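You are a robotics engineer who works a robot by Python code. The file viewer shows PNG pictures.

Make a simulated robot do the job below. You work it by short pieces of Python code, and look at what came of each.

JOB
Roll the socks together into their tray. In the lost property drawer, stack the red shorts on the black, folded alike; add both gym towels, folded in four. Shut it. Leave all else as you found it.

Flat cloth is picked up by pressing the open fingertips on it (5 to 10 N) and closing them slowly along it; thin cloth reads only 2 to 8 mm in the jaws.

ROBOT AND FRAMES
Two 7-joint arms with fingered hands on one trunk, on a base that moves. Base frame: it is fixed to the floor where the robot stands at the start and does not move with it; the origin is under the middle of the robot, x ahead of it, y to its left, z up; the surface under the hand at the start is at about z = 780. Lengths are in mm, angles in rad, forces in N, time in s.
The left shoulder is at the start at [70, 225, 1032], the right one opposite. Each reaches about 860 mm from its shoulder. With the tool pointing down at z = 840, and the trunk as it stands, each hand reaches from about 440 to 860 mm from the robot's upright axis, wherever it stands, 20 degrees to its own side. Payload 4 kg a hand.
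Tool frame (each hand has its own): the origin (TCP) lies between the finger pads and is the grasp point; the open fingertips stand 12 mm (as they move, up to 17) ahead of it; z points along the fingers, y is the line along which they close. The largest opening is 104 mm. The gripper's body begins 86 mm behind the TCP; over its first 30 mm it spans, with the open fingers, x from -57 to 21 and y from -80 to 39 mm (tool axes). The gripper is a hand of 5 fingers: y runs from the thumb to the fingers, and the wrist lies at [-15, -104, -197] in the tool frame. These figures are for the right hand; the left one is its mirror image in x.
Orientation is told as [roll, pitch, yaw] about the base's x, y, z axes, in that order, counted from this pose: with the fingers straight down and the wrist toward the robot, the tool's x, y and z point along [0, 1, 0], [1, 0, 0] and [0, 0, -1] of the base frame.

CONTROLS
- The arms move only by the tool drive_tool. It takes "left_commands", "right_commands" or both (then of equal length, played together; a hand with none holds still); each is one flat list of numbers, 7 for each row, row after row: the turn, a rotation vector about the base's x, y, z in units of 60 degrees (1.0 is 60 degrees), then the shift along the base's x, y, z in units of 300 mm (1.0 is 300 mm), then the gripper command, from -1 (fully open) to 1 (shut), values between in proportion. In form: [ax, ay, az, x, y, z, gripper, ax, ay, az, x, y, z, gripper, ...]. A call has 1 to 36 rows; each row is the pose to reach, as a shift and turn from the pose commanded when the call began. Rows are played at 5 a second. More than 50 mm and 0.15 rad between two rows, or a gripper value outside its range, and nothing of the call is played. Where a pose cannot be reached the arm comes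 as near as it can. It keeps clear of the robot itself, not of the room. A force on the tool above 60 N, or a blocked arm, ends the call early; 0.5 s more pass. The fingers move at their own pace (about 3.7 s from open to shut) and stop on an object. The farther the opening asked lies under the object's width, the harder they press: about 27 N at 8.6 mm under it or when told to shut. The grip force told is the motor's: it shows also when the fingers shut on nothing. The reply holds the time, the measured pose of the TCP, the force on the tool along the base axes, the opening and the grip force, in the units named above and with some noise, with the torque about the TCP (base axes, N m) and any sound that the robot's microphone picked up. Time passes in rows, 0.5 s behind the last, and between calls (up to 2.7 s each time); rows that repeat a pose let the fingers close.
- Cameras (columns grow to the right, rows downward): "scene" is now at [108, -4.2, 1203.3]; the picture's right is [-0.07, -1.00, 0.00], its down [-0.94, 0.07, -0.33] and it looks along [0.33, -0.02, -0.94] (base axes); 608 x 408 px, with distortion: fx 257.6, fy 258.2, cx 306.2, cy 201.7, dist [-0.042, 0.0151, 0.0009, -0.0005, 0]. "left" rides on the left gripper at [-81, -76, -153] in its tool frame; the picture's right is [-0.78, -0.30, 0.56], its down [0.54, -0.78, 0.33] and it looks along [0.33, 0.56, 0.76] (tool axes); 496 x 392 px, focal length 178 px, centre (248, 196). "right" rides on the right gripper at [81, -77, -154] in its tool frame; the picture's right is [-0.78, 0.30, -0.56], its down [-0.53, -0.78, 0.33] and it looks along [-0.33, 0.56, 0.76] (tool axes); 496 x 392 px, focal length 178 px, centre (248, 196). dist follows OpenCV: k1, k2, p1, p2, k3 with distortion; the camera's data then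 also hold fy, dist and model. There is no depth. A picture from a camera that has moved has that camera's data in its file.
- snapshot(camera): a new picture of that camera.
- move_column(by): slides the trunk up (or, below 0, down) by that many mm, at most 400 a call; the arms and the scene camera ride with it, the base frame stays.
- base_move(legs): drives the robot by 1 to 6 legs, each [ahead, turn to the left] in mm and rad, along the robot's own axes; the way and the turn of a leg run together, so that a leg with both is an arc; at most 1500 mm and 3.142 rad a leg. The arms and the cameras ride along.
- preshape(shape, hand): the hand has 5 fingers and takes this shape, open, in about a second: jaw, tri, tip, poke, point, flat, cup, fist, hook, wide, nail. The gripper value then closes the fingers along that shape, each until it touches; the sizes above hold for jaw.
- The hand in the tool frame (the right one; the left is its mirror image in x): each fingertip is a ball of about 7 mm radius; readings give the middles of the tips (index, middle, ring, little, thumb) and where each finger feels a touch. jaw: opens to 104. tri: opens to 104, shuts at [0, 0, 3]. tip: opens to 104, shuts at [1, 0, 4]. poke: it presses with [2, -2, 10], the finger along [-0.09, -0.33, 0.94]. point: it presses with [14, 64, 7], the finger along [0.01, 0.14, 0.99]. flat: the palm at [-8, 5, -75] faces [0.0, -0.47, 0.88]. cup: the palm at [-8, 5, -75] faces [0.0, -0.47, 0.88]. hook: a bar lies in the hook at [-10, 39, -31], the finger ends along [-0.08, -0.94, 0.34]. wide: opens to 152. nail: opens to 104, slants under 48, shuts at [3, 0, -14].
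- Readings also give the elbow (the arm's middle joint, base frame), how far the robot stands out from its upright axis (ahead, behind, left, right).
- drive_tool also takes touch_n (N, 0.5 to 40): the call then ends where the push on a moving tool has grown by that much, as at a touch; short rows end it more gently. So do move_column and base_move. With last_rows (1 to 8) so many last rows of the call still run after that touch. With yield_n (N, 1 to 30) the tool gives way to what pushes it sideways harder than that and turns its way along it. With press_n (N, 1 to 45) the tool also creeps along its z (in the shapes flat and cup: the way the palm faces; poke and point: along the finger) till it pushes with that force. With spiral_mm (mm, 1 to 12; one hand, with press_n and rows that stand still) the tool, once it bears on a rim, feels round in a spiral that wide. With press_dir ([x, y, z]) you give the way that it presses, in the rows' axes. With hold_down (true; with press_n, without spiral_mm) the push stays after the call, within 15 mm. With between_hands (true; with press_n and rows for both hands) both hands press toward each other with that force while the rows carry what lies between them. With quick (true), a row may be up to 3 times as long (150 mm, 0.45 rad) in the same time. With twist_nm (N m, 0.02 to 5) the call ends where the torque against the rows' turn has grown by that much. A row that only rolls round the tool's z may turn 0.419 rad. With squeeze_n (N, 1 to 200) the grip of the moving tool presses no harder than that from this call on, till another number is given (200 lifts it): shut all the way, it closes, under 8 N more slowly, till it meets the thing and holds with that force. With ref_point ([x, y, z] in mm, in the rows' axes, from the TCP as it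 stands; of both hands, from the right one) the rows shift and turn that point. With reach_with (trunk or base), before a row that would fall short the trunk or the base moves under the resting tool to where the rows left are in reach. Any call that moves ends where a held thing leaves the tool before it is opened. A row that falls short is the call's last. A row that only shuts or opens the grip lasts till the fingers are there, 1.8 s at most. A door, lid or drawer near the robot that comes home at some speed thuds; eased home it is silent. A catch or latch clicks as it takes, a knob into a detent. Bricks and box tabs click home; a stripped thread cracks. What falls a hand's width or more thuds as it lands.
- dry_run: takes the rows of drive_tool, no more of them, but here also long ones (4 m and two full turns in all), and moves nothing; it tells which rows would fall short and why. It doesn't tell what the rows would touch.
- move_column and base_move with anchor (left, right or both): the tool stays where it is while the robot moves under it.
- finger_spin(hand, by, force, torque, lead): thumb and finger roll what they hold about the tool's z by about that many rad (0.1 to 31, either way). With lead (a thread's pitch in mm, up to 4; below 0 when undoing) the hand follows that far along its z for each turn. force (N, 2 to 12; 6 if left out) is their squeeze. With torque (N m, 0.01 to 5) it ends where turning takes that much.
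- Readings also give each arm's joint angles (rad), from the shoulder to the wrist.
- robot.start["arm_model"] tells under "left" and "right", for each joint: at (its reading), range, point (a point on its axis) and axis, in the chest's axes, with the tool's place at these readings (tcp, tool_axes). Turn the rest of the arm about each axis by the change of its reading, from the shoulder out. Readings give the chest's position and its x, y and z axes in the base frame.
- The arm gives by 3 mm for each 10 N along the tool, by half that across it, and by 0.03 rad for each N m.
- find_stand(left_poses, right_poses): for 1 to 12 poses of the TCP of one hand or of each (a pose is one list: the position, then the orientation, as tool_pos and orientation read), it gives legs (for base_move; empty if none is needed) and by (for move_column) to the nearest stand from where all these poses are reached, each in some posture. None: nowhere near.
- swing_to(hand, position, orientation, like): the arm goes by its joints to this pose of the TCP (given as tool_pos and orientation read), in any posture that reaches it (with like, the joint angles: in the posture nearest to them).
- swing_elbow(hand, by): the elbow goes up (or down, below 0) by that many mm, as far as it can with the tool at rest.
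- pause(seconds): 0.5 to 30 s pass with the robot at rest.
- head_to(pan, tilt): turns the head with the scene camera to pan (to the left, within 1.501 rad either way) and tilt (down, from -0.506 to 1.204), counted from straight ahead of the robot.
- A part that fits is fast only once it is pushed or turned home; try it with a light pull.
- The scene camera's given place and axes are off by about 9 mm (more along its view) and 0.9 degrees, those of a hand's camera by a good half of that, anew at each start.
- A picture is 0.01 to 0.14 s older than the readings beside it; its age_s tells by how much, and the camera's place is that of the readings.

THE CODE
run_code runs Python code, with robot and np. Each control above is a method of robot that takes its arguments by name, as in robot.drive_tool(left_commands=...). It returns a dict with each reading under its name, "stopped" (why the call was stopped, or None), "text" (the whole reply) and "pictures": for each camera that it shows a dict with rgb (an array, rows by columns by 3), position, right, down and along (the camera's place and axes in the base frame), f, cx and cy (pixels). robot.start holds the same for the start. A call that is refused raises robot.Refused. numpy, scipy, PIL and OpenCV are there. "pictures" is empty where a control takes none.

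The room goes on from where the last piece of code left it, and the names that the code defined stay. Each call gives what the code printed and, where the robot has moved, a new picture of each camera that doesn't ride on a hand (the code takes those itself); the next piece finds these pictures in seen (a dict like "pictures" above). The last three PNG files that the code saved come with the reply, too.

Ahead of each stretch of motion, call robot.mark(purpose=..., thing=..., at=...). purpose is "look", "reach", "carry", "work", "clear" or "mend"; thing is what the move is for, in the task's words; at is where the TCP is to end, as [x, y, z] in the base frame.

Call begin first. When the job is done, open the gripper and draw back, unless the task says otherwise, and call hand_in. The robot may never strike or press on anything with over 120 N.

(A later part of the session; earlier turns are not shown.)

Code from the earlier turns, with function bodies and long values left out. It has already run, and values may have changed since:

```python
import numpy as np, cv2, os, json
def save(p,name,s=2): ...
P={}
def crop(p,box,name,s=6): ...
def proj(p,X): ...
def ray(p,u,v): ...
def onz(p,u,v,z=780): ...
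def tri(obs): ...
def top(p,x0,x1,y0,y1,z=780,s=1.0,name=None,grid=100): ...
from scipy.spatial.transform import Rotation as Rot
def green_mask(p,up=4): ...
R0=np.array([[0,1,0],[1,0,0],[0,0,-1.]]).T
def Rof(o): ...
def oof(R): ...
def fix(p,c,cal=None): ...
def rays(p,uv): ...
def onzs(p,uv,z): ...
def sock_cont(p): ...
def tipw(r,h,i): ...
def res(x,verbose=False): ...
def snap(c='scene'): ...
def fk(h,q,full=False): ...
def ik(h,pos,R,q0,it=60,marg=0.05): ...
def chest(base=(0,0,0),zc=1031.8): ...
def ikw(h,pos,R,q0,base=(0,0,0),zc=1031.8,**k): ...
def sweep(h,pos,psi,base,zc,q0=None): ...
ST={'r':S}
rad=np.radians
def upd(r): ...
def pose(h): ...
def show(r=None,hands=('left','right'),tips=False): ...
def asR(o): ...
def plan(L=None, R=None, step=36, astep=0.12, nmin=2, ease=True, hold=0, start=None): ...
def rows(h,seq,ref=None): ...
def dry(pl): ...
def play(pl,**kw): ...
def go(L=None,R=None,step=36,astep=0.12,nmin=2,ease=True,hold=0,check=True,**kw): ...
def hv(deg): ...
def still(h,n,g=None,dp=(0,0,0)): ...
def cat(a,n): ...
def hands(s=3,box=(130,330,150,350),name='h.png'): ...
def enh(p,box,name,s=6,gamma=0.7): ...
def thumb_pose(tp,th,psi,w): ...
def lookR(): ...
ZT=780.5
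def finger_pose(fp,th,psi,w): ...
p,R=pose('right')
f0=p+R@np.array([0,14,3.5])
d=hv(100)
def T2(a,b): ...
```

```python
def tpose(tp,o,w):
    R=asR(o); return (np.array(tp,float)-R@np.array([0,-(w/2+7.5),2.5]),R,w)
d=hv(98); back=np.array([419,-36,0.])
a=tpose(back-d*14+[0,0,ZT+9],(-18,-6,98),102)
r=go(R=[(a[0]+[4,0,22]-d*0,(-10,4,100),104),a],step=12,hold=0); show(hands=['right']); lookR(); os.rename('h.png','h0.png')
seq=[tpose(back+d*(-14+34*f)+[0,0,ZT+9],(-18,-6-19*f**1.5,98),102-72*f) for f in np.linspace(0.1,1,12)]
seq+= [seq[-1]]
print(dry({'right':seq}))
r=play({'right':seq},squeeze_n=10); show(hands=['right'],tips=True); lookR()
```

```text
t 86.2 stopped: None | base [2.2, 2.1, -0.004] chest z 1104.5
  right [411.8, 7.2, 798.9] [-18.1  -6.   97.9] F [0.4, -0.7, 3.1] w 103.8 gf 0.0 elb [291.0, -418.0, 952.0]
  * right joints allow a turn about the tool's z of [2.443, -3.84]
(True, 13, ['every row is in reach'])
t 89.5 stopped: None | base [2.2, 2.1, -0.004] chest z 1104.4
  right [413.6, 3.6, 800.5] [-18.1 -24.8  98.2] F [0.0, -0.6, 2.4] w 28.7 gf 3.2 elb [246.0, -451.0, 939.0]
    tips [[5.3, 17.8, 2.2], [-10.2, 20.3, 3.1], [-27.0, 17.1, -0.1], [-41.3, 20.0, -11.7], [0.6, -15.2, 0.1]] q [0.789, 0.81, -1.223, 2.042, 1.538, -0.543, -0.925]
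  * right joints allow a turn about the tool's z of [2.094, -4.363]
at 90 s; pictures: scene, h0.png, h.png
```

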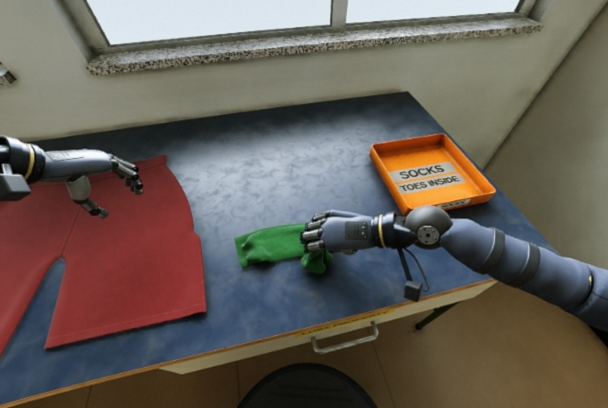

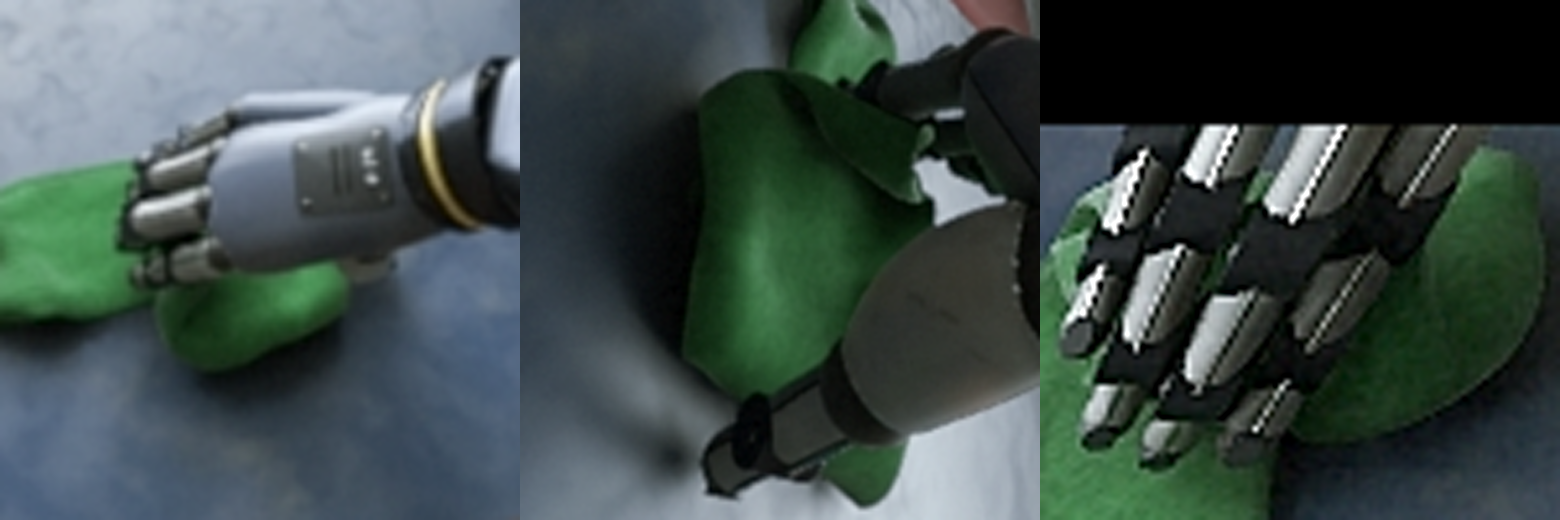

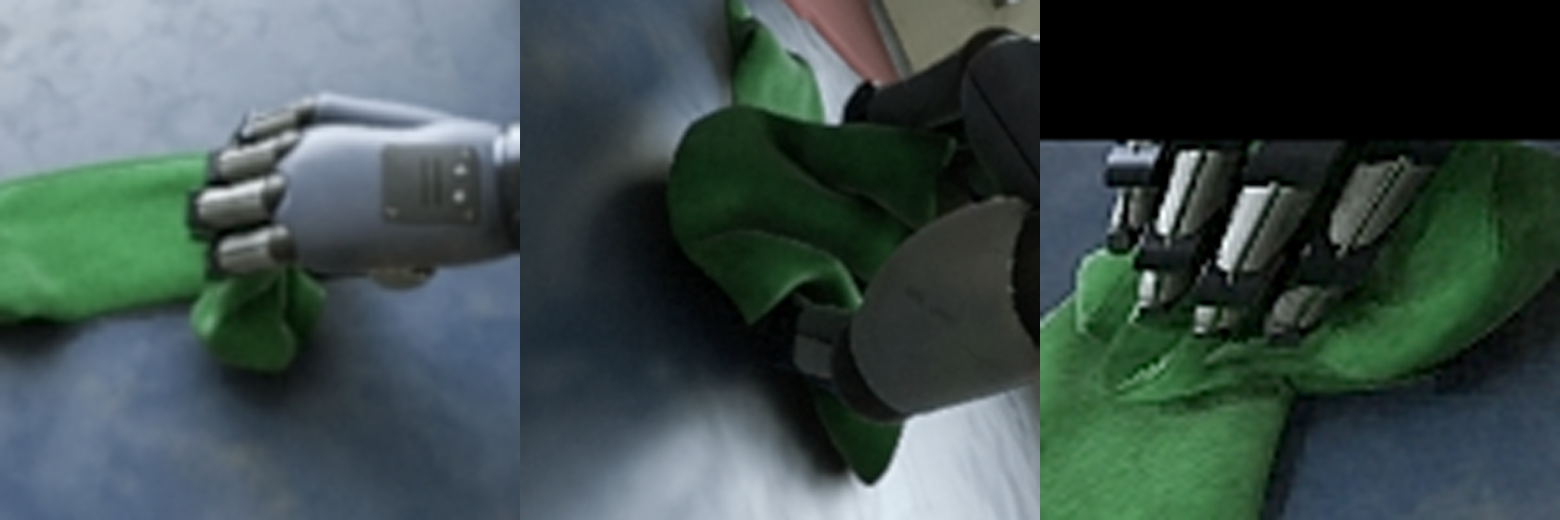

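```python
p,R=pose('right'); d=hv(88)
r=play({'right':cat(still('right',3,14),1)},squeeze_n=10); show(hands=['right'])
def Rw(roll,th,psi): return Rot.from_euler('z',rad(psi)).as_matrix()@Rot.from_euler('x',rad(roll)).as_matrix()@Rot.from_euler('y',rad(th)).as_matrix()@R0
pl=plan(R=[(p+d*5+[4,0,18],Rw(-8,0,96),None),(p+d*22+[7,0,32],Rw(4,34,95),None),(p+d*46+[9,0,33],Rw(8,62,94),None),(p+d*58+[9,0,24],Rw(8,65,94),None)],step=14,hold=1)
print(dry(pl))
if dry(pl)[0]: r=play(pl); show(hands=['right'],tips=True); lookR()
```

```text
t 91.0 stopped: None | base [2.2, 2.1, -0.004] chest z 1104.5
  right [413.5, 3.6, 800.7] [-18.1 -24.9  98.2] F [-0.1, -0.7, 2.7] w 22.0 gf 4.6 elb [246.0, -451.0, 939.0]
  * left_mean force [0.09, -2.13, 0.27]
  * right_mean force [-0.07, -0.75, 2.65]
  * right joints allow a turn about the tool's z of [2.094, -4.363]
(True, 17, ['every row is in reach'])
t 94.7 stopped: None | base [2.2, 2.1, -0.004] chest z 1104.9
  right [424.1, 61.2, 824.3] [ 17.6  63.8 110. ] F [-1.2, 0.0, -0.9] w 10.7 gf 0.3 elb [370.0, -97.0, 1052.0]
    tips [[6.4, 12.6, 4.2], [-11.0, 11.7, 4.3], [-27.7, 6.9, 0.7], [-41.7, 7.9, -11.9], [0.4, -16.9, 3.6]] q [1.405, -0.337, -1.723, 1.007, 1.471, -1.909, -0.314]
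  * right joints allow a turn about the tool's z of [0.873, 0.0]
at 95 s; pictures: scene, h.png
```

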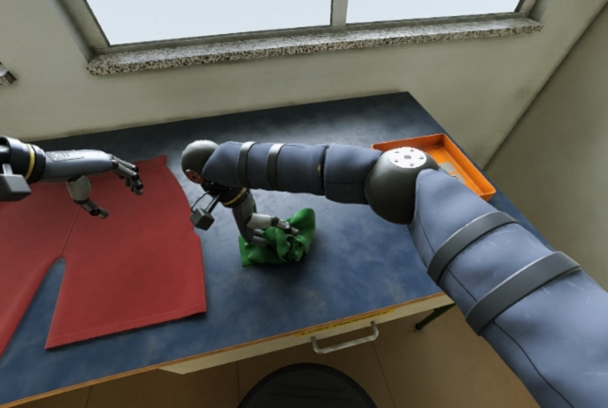

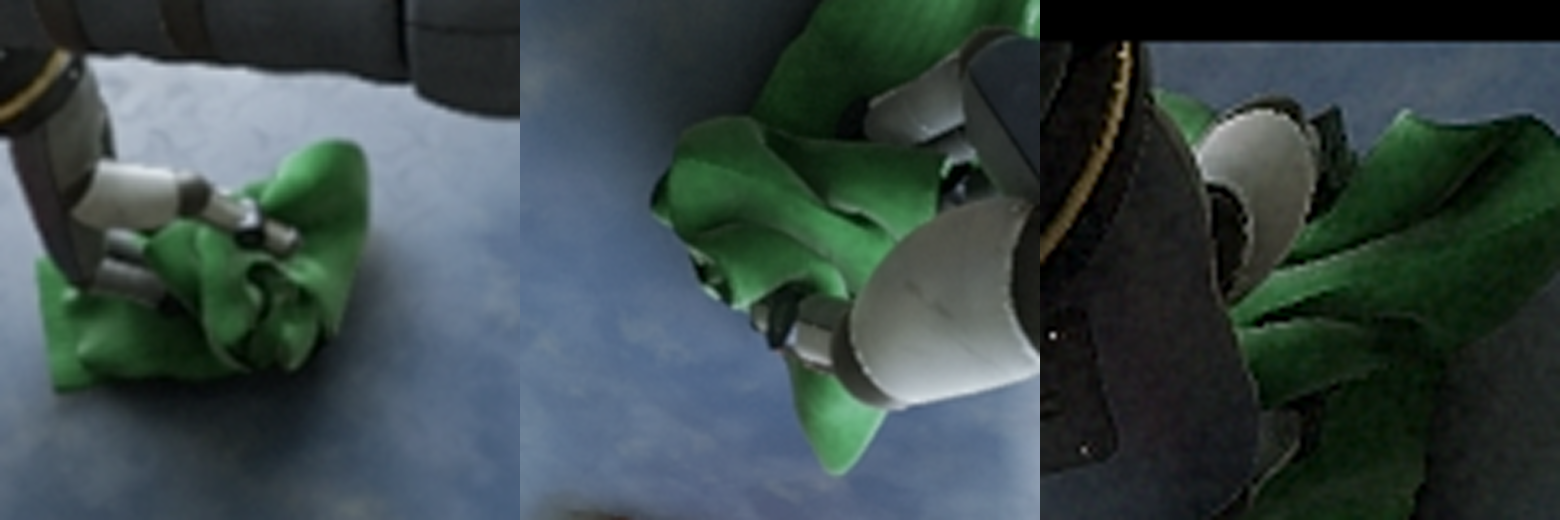

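```python
enh(P['s'],(230,195,330,280),'c2.png',10); enh(P['r'],(160,120,340,330),'c1.png',4); enh(P['l'],(330,0,496,150),'c3.png',5)
```

```text
at 95 s; pictures: c2.png, c1.png, c3.png
```

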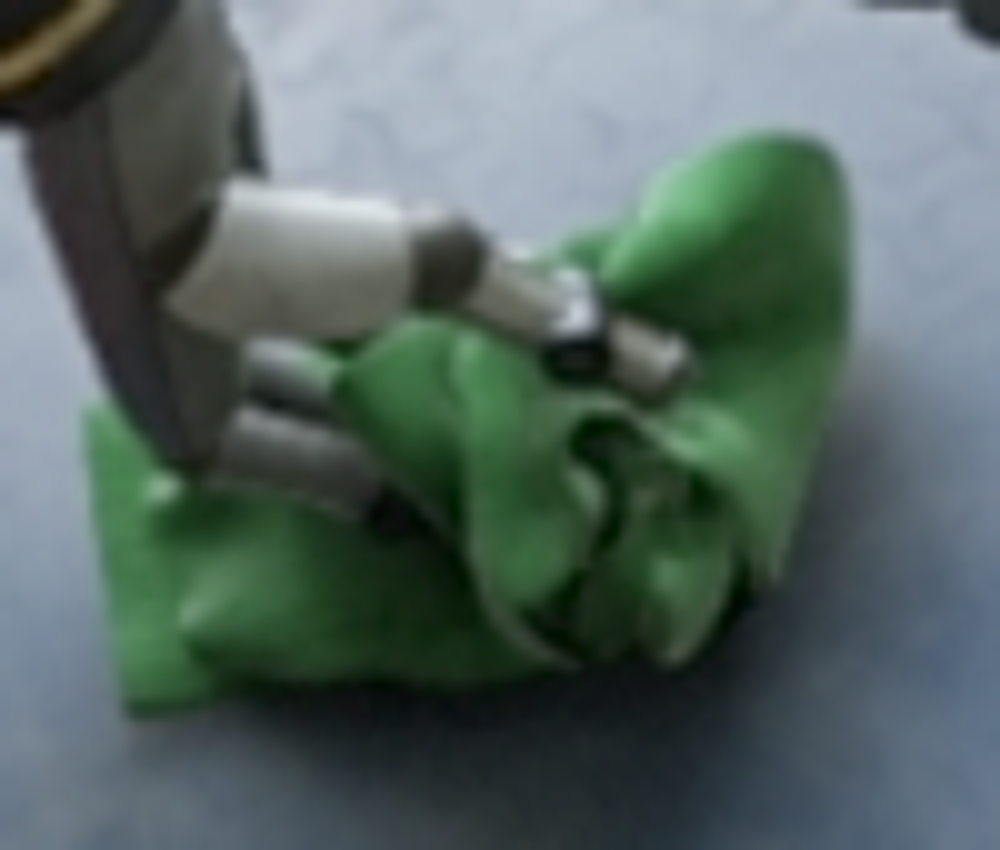

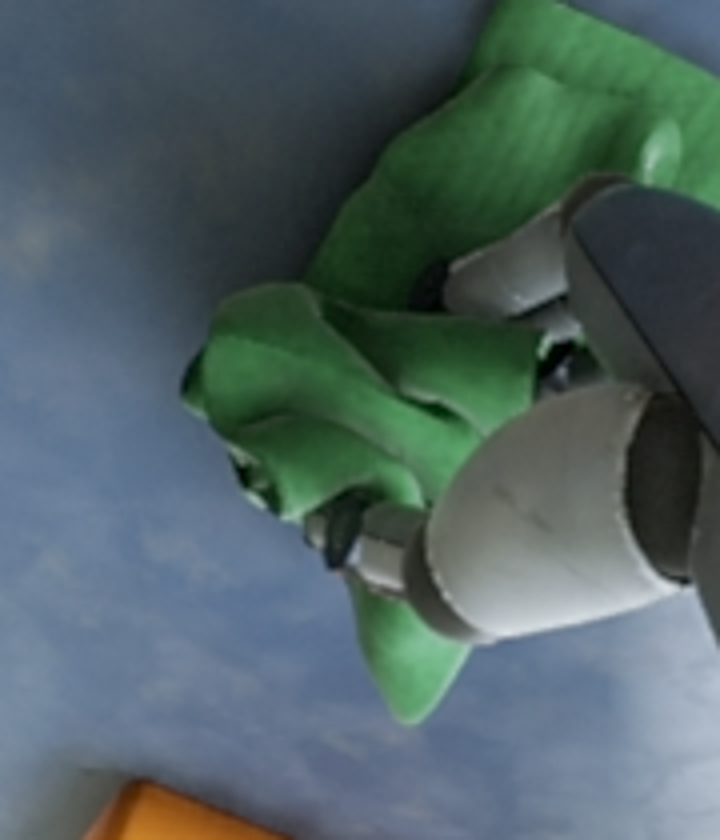

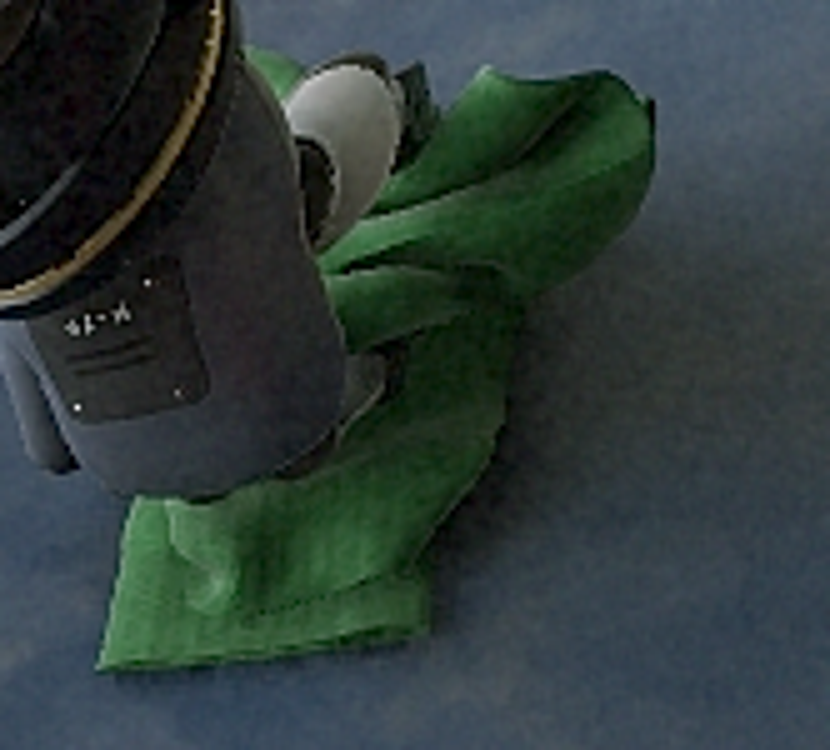

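```python
def fpose(fp,R,w): return (np.array(fp,float)-R@np.array([0,(w/2+7),3.5]),R,w)
p,R=pose('right'); f0=p+R@np.array([0,13,3.5]); print(f0)
d=hv(96)
pl=plan(R=[fpose(f0+d*4+[0,0,-4],Rw(6,58,94),34),fpose(f0+d*48+[0,0,-3],Rw(4,46,95),62),fpose(f0+d*66+[-6,0,2],Rw(0,30,96),84),fpose(f0+d*66+[-8,0,6],Rw(0,10,96),104)],step=16,hold=1)
print(dry(pl))
if dry(pl)[0]:
    r=play(pl); show(hands=['right'],tips=True); lookR()
    top(P['s'],300,600,-200,300,z=810,s=2.4,name='t1.png',grid=50)
```

```text
[422.1687495   63.4124525  811.16130427]
(True, 15, ['every row is in reach'])
t 98.1 stopped: None | base [2.2, 2.1, -0.004] chest z 1102.7
  right [413.3, 72.0, 830.7] [ 0.1 10.  96.1] F [0.3, 0.8, 1.2] w 96.0 gf 0.1 elb [376.0, -297.0, 1001.0]
    tips [[6.9, 59.0, 3.0], [-12.1, 58.7, 4.1], [-28.9, 60.1, 0.7], [-43.4, 57.9, -19.0], [-0.4, -58.9, 0.7]] q [1.239, 0.279, -1.379, 1.772, 1.389, -1.267, -0.246]
  * right joints allow a turn about the tool's z of [2.967, -2.269]
at 99 s; pictures: scene, h.png, t1.png
```

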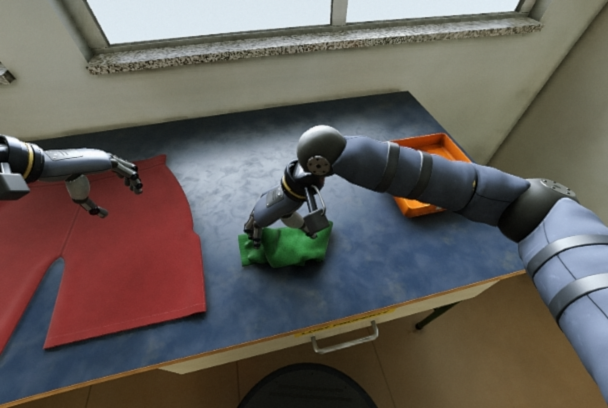

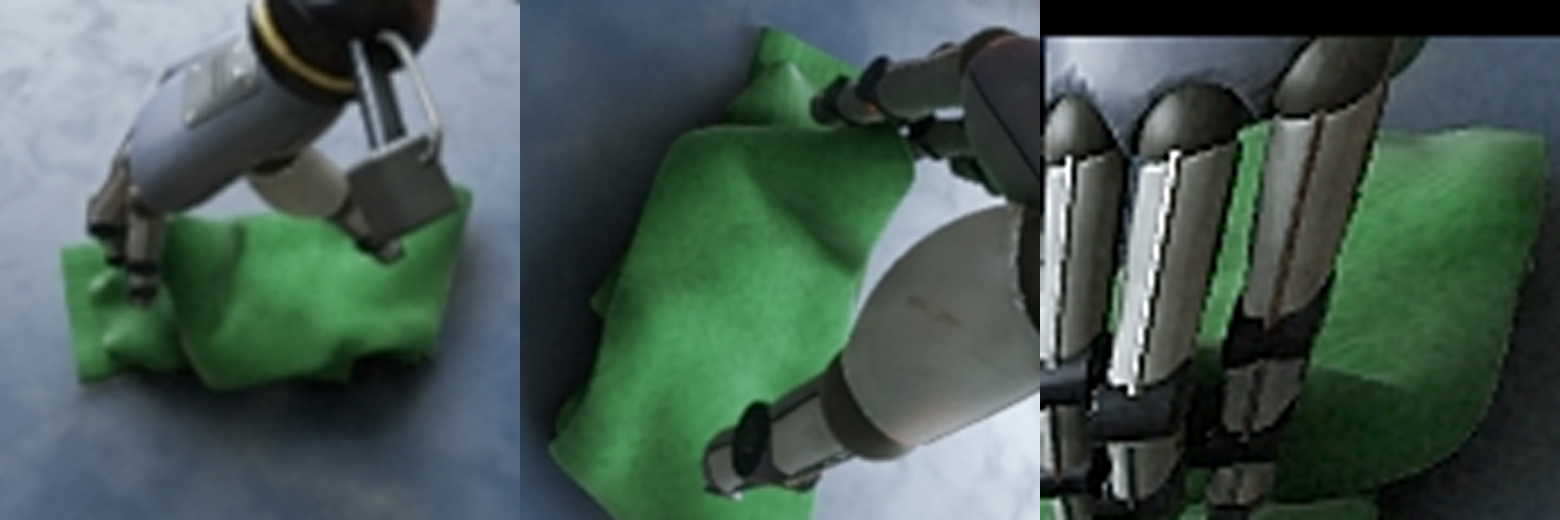

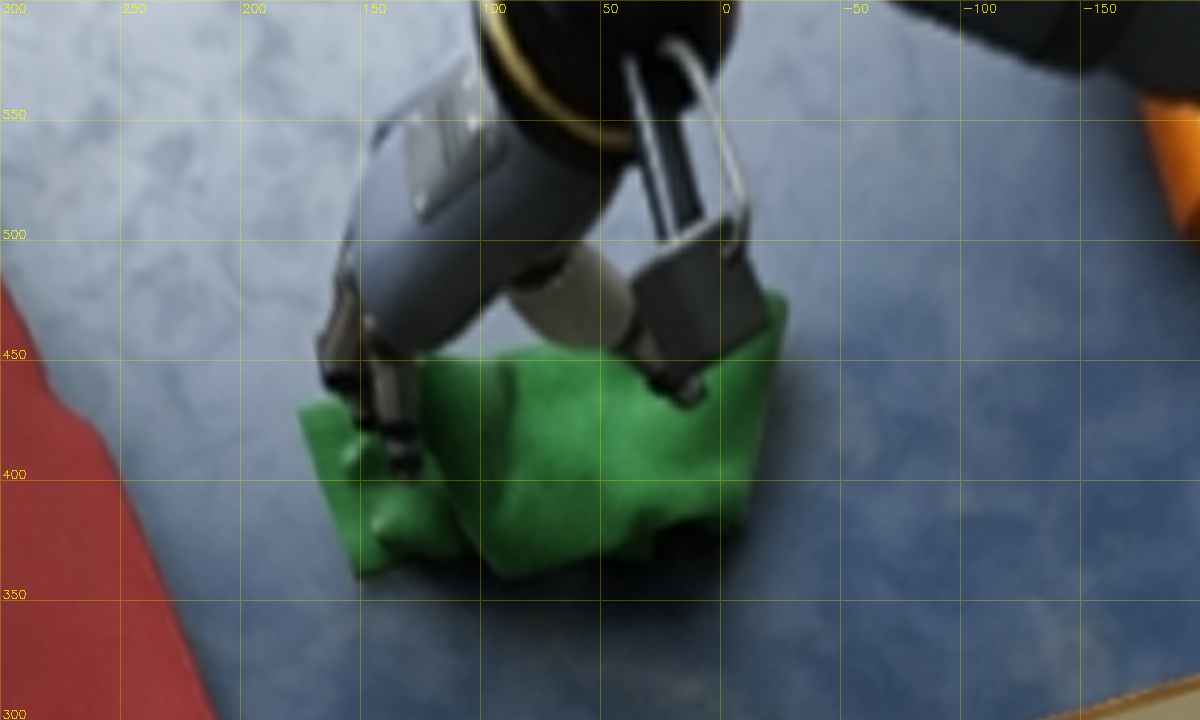

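```python
robot.mark(purpose="mend", thing="loose sock roll", at=[390.,-130.,815.])
d=hv(105); f1=np.array([406,127,801.])
pl=plan(R=[fpose(f1+[0,2,14],Rw(0,16,102),60),fpose(f1,Rw(0,11,105),56)],step=10)
r=play(pl); show(hands=['right'])
seq=[fpose(f1-d*22*f+[0,0,3*f],Rw(0,11+6*f,105),56-44*f) for f in np.linspace(0.125,1,8)]
seq+=[(seq[-1][0],seq[-1][1],g) for g in (4,0,0)]
r=play({'right':seq},squeeze_n=12); show(hands=['right'],tips=True); lookR()
```

```text
t 101.4 stopped: None | base [2.2, 2.1, -0.004] chest z 1102.7
  right [415.5, 95.0, 811.5] [1.000e-01 1.100e+01 1.051e+02] F [-0.5, -1.1, 1.4] w 53.9 gf 4.3 elb [380.0, -266.0, 994.0]
  * right joints allow a turn about the tool's z of [2.618, -1.745]
t 104.3 stopped: None | base [2.2, 2.1, -0.004] chest z 1102.7
  right [413.9, 94.2, 810.9] [  0.2  17.  105.1] F [-0.7, -1.4, 0.5] w 10.7 gf 12.1 elb [385.0, -248.0, 1006.0]
    tips [[6.0, 12.3, 2.5], [-11.3, 12.1, 3.2], [-27.1, 10.3, -0.4], [-42.8, 11.5, -11.5], [2.5, -3.2, 0.0]] q [1.264, 0.127, -1.442, 1.618, 1.403, -1.346, -0.387]
  * left_mean force [-0.47, -2.45, -0.52]
  * right_mean force [-0.72, -1.36, 0.45]
  * right joints allow a turn about the tool's z of [2.443, -1.396]
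at 104 s; pictures: scene, h.png
```

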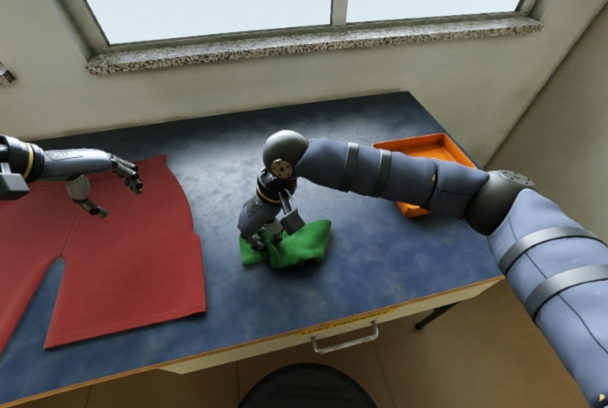

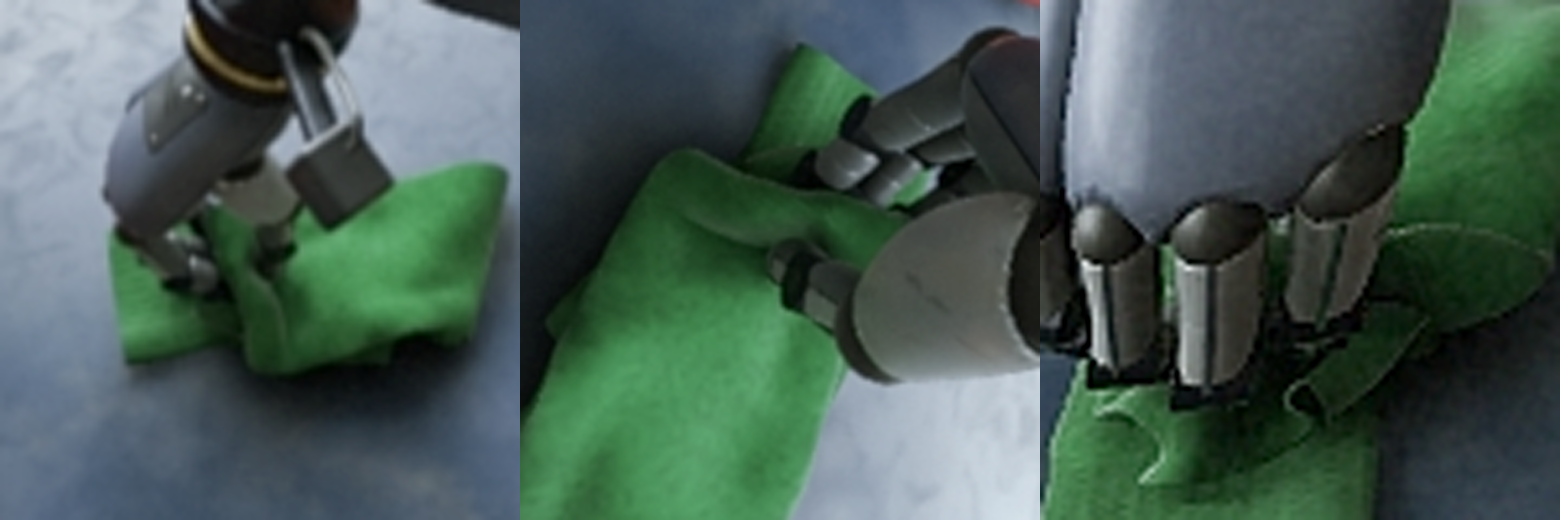

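```python
p,R=pose('right')
r=go(R=[(p+[3,-8,25],Rw(0,12,104),None),(p+[12,-45,70],Rw(0,0,98),None)],step=14,hold=1); show(hands=['right']); lookR(); enh(P['l'],(300,0,496,170),'c3.png',4)
```

```text
t 106.4 stopped: None | base [2.2, 2.1, -0.004] chest z 1104.5
  right [426.6, 49.0, 881.1] [-0.3  0.  97.9] F [0.0, 1.4, 0.3] w 8.4 gf 11.6 elb [363.0, -340.0, 1005.0]
  * right joints allow a turn about the tool's z of [2.967, -2.793]
at 106 s; pictures: scene, h.png, c3.png
```

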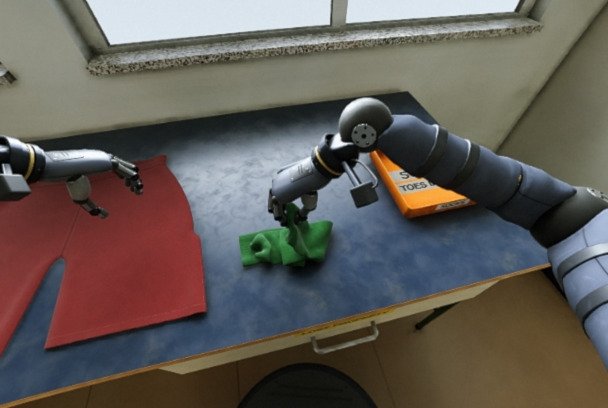

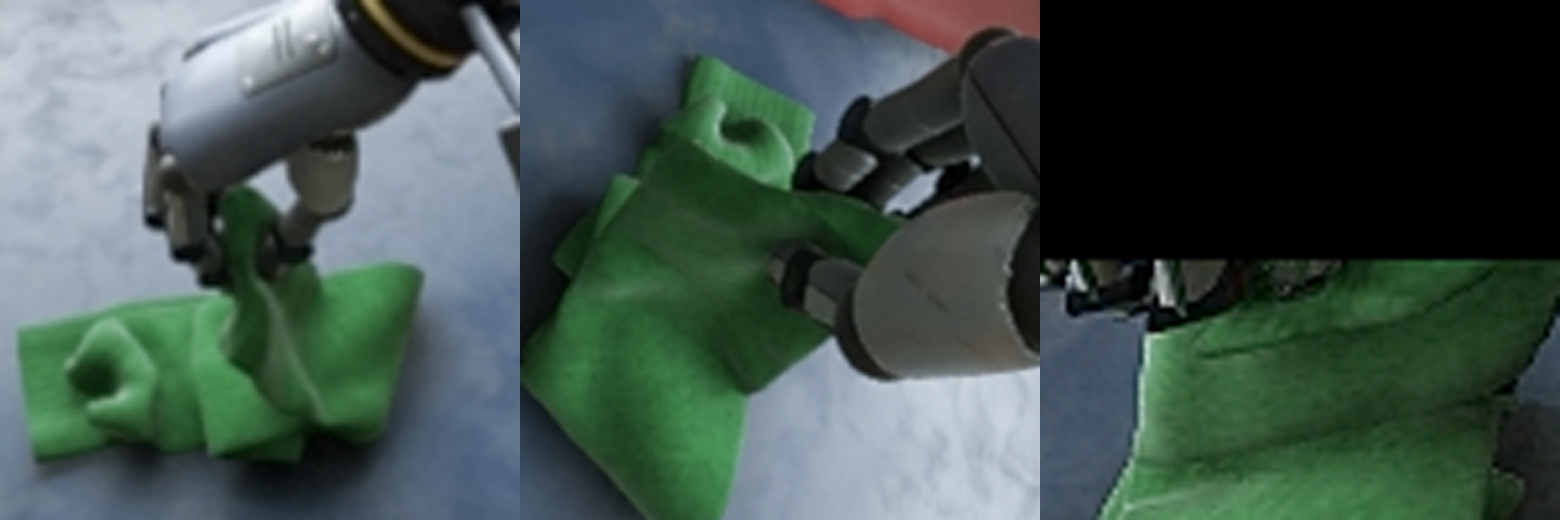

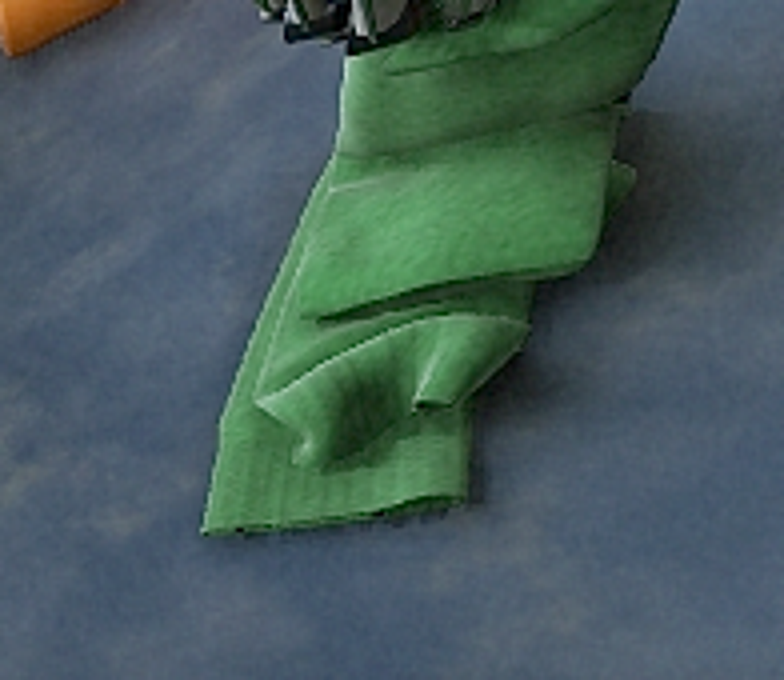

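```python
r=go(R=[([430,-10,900],Rw(0,-4,88),None),([415,-82,872],Rw(0,-14,74),None),([397,-128,812],Rw(0,-24,66),None),([393,-136,800],Rw(0,-26,65),None)],step=20,hold=1); show(hands=['right']); lookR()
top(P['s'],300,600,-250,250,z=795,s=2.4,name='t1.png',grid=50); enh(P['l'],(300,0,496,170),'c3.png',4)
```

```text
t 109.5 stopped: None | base [2.2, 2.1, -0.004] chest z 1103.2
  right [392.1, -135.7, 799.5] [ -0.1 -25.8  65.3] F [0.6, 0.9, 3.0] w 8.7 gf 11.8 elb [137.0, -535.0, 1011.0]
  * right joints allow a turn about the tool's z of [0.0, -4.363]
at 109 s; pictures: scene, h.png, t1.png, c3.png
```

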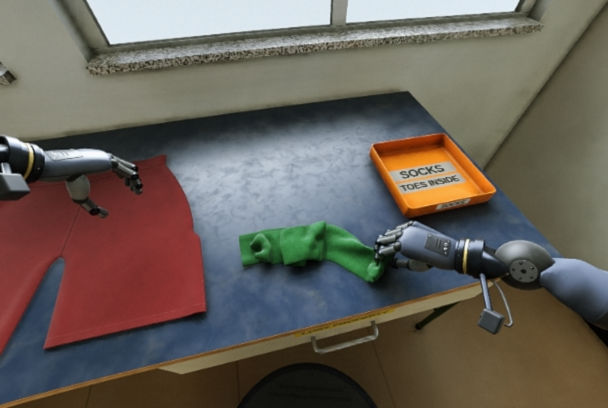

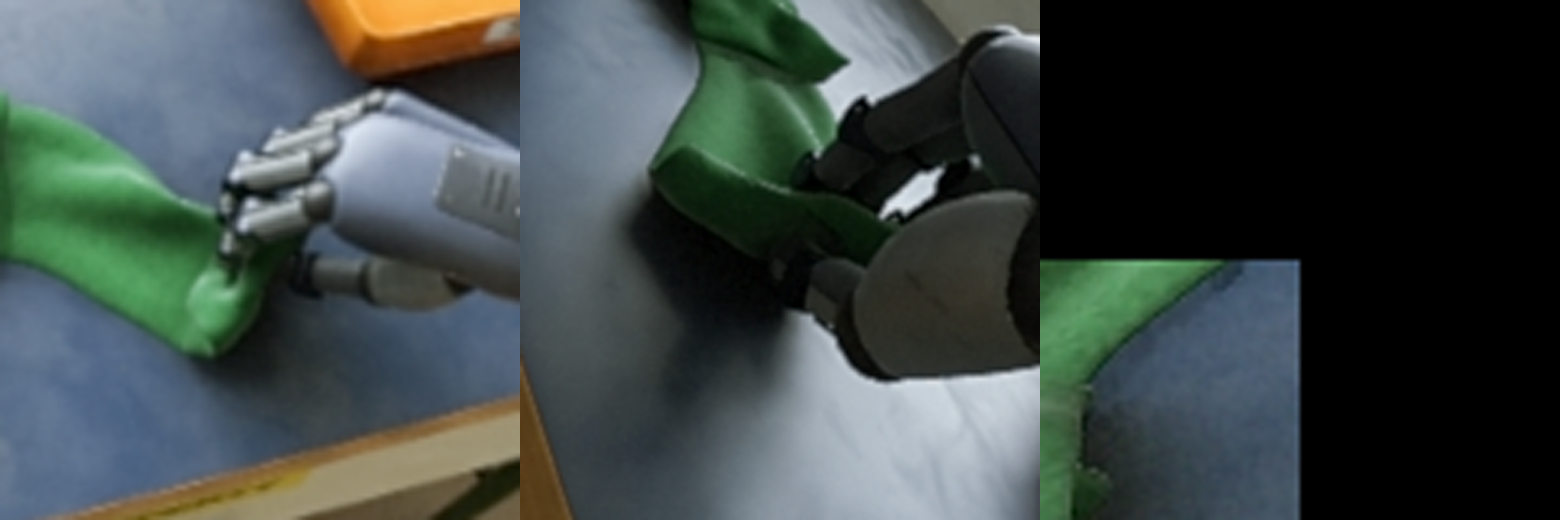

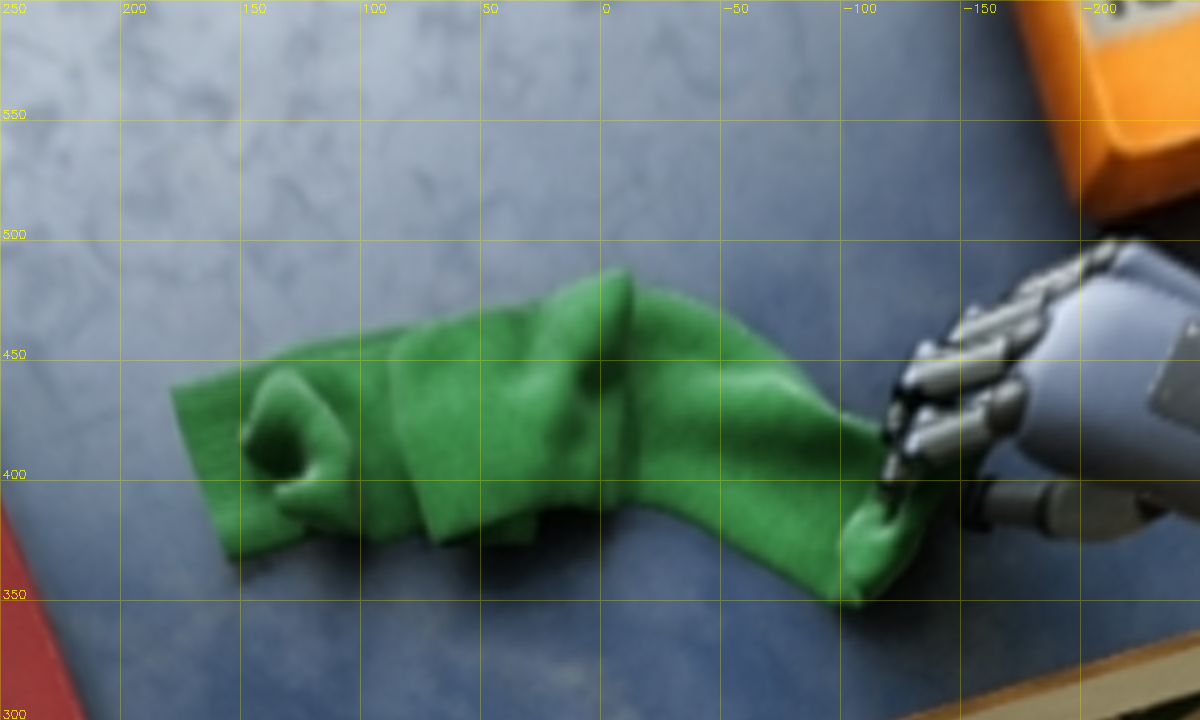

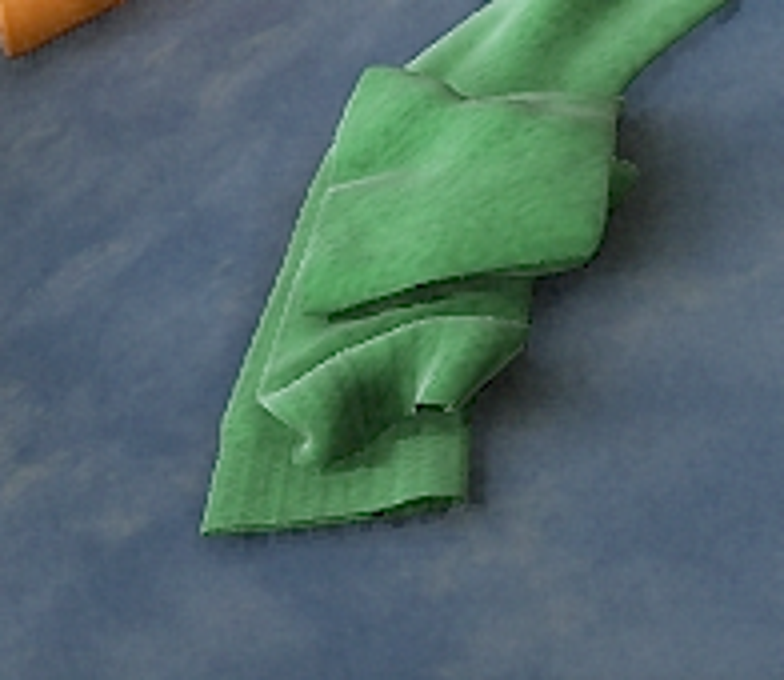

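```python
p,R=pose('right'); t0=p+R@np.array([0,-8,2]); d=hv(65)
robot.mark(purpose="mend", thing="upper sock's cuff", at=[409.,128.,803.])
r=go(R=[(p+[0,0,4],None,30),(p-d*22+[0,0,14],Rw(0,-20,65),48),(p-d*50+[10,-20,60],Rw(0,-10,65),60),([410,-300,900],Rw(0,-10,75),60)],
     L=[([434,380,903],(0,0,-33),100),([428,330,890],(0,0,-45),90),([416,220,865],(0,0,-65),70),([408,132,840],(0,0,-76),56)],step=26,hold=1); show()
P['s']=snap(); top(P['s'],300,600,-250,250,z=795,s=2.4,name='t1.png',grid=50); hands(2.2,(100,370,120,390))
```

```text
t 113.9 stopped: None | base [2.2, 2.1, -0.004] chest z 1105.0
  left [407.9, 132.1, 840.1] [ -0.1   0.5 -76. ] F [0.4, -0.2, -0.7] w 56.5 gf 0.1 elb [216.0, 461.0, 926.0]
  right [410.3, -300.1, 900.4] [  0.2 -10.4  74.8] F [-0.4, 0.4, -0.4] w 60.0 gf 0.0 elb [101.0, -554.0, 1092.0]
  * left joints allow a turn about the tool's z of [3.142, -1.396]
  * right joints allow a turn about the tool's z of [3.142, -2.618]
at 114 s; pictures: scene, t1.png, h.png
```

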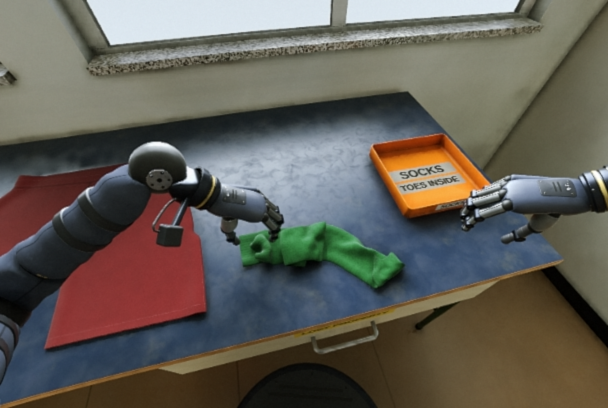

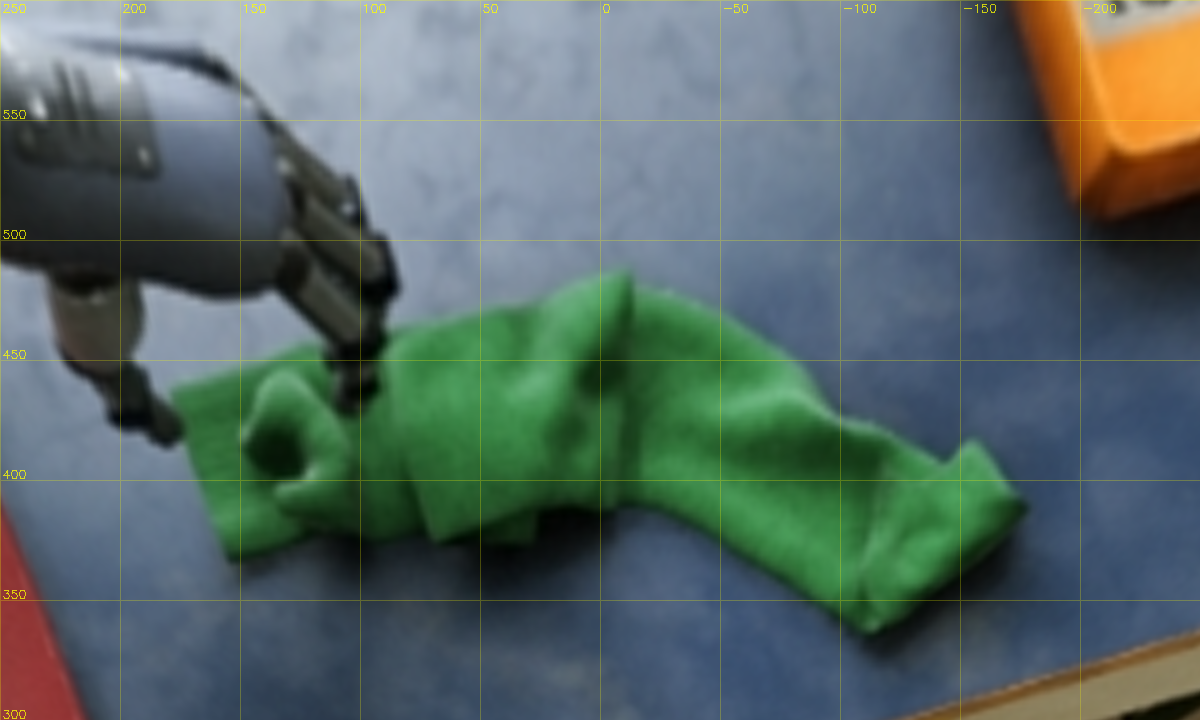

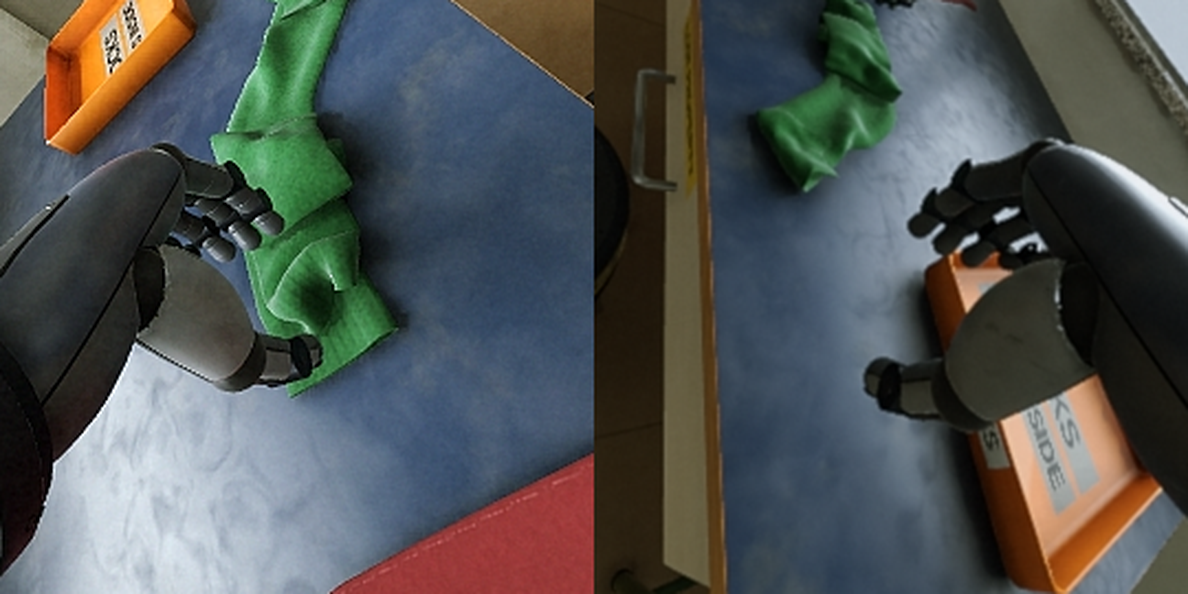

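```python
r=go(L=[([406,128,804],(0,-2,-76),50)],step=14)
r=play({'left':cat(still('left',7,0,hv(-76)*3),3)},squeeze_n=12); show(hands=['left'],tips=True)
r=go(L=[([408,112,845],(0,0,-80),None),([412,60,905],(0,0,-84),None)],step=18,hold=1); show(hands=['left'])
P['s']=snap(); enh(P['s'],(200,130,440,310),'c1.png',4); hands(1.5,(0,392,0,496))
```

```text
t 119.9 stopped: None | base [2.2, 2.1, -0.004] chest z 1105.0
  left [406.7, 124.9, 803.6] [  0.3  -2.2 -76.1] F [-0.5, -0.9, 0.4] w 7.8 gf 11.4 elb [196.0, 462.0, 912.0]
    tips [[-6.0, 9.4, 3.9], [10.7, 9.9, 3.4], [26.8, 7.2, 0.4], [43.8, 8.1, -11.9], [-1.0, -3.6, -0.5]] q [0.511, 0.838, -0.665, 2.147, 1.29, -1.25, -0.422]
  * left_mean force [-0.33, -1.04, 0.34]
  * right_mean force [-0.51, 0.22, -0.37]
  * left joints allow a turn about the tool's z of [3.142, -1.571]
t 122.3 stopped: None | base [2.2, 2.1, -0.004] chest z 1105.0
  left [412.2, 60.7, 905.2] [ -0.2   0.  -84. ] F [0.0, 0.1, -0.4] w 8.1 gf 12.1 elb [295.0, 399.0, 937.0]
  * left joints allow a turn about the tool's z of [3.142, -2.793]
at 123 s; pictures: scene, c1.png, h.png
```

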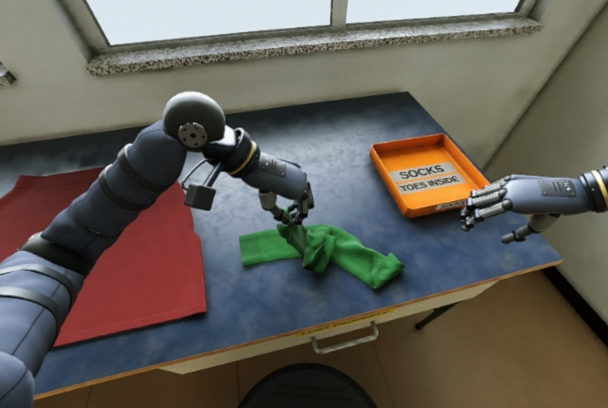

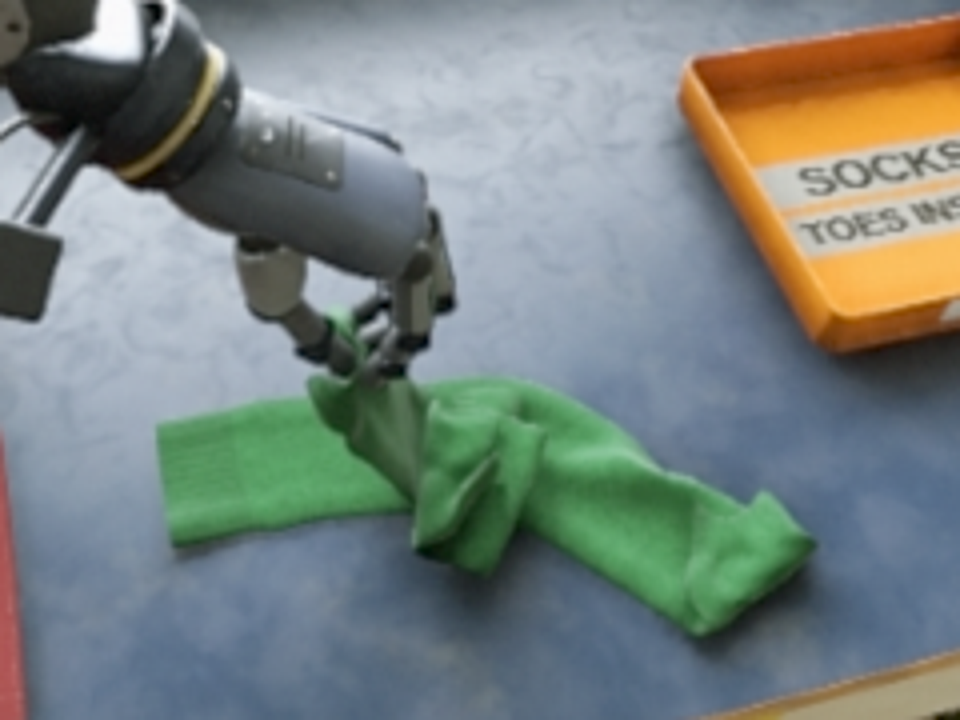

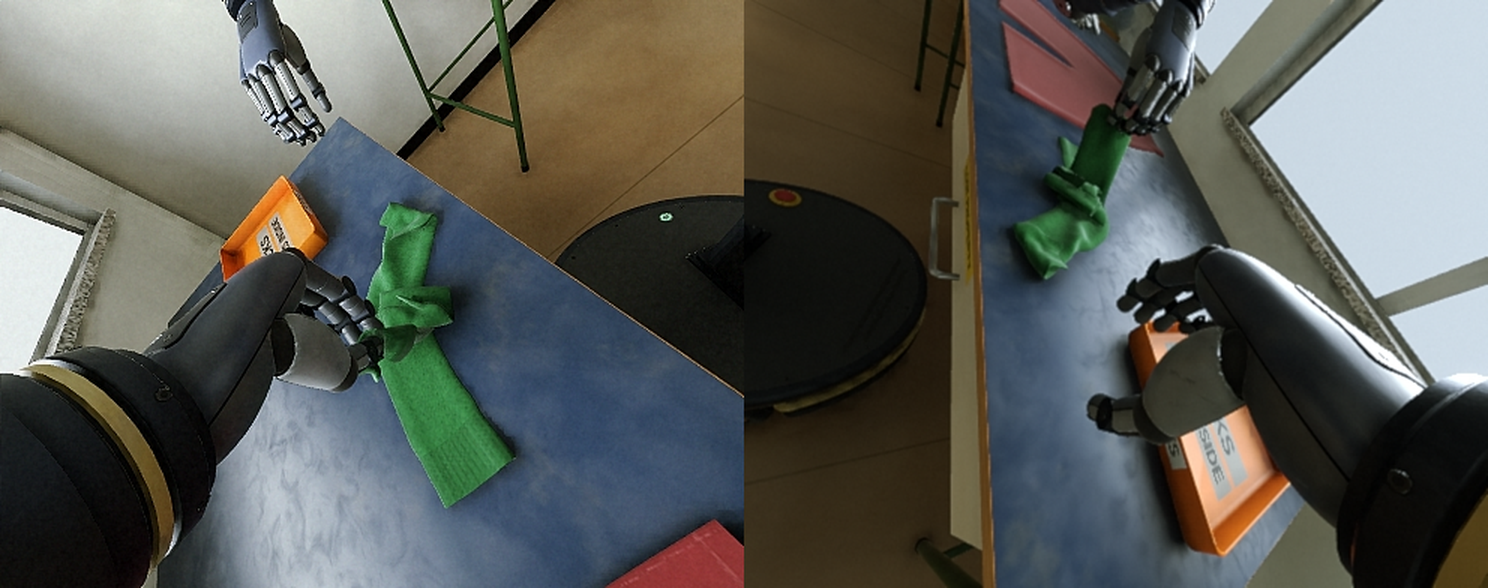

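```python
pl=plan(L=[([415,-20,1010],(0,0,-86),None),([410,-110,1110],(0,0,-86),None),([405,-150,1190],(0,0,-86),None)],step=28,hold=2)
print(dry(pl))
if dry(pl)[0]:
    r=play(pl); show(hands=['left'])
    P['s']=snap(); enh(P['s'],(250,0,608,330),'c1.png',2.5); hands(1.5,(0,392,0,496))
```

```text
(True, 17, ['every row is in reach'])
t 126.2 stopped: None | base [2.2, 2.1, -0.004] chest z 1104.0
  left [404.6, -150.9, 1189.9] [  0.   -0.3 -85.9] F [1.1, -1.2, 0.7] w 8.1 gf 12.0 elb [387.0, 200.0, 1196.0]
  * left_mean force [0.78, -1.31, 0.7]
  * right_mean force [-1.57, 0.71, 0.64]
  * left joints allow a turn about the tool's z of [1.047, -1.92]
at 127 s; pictures: scene, c1.png, h.png
```

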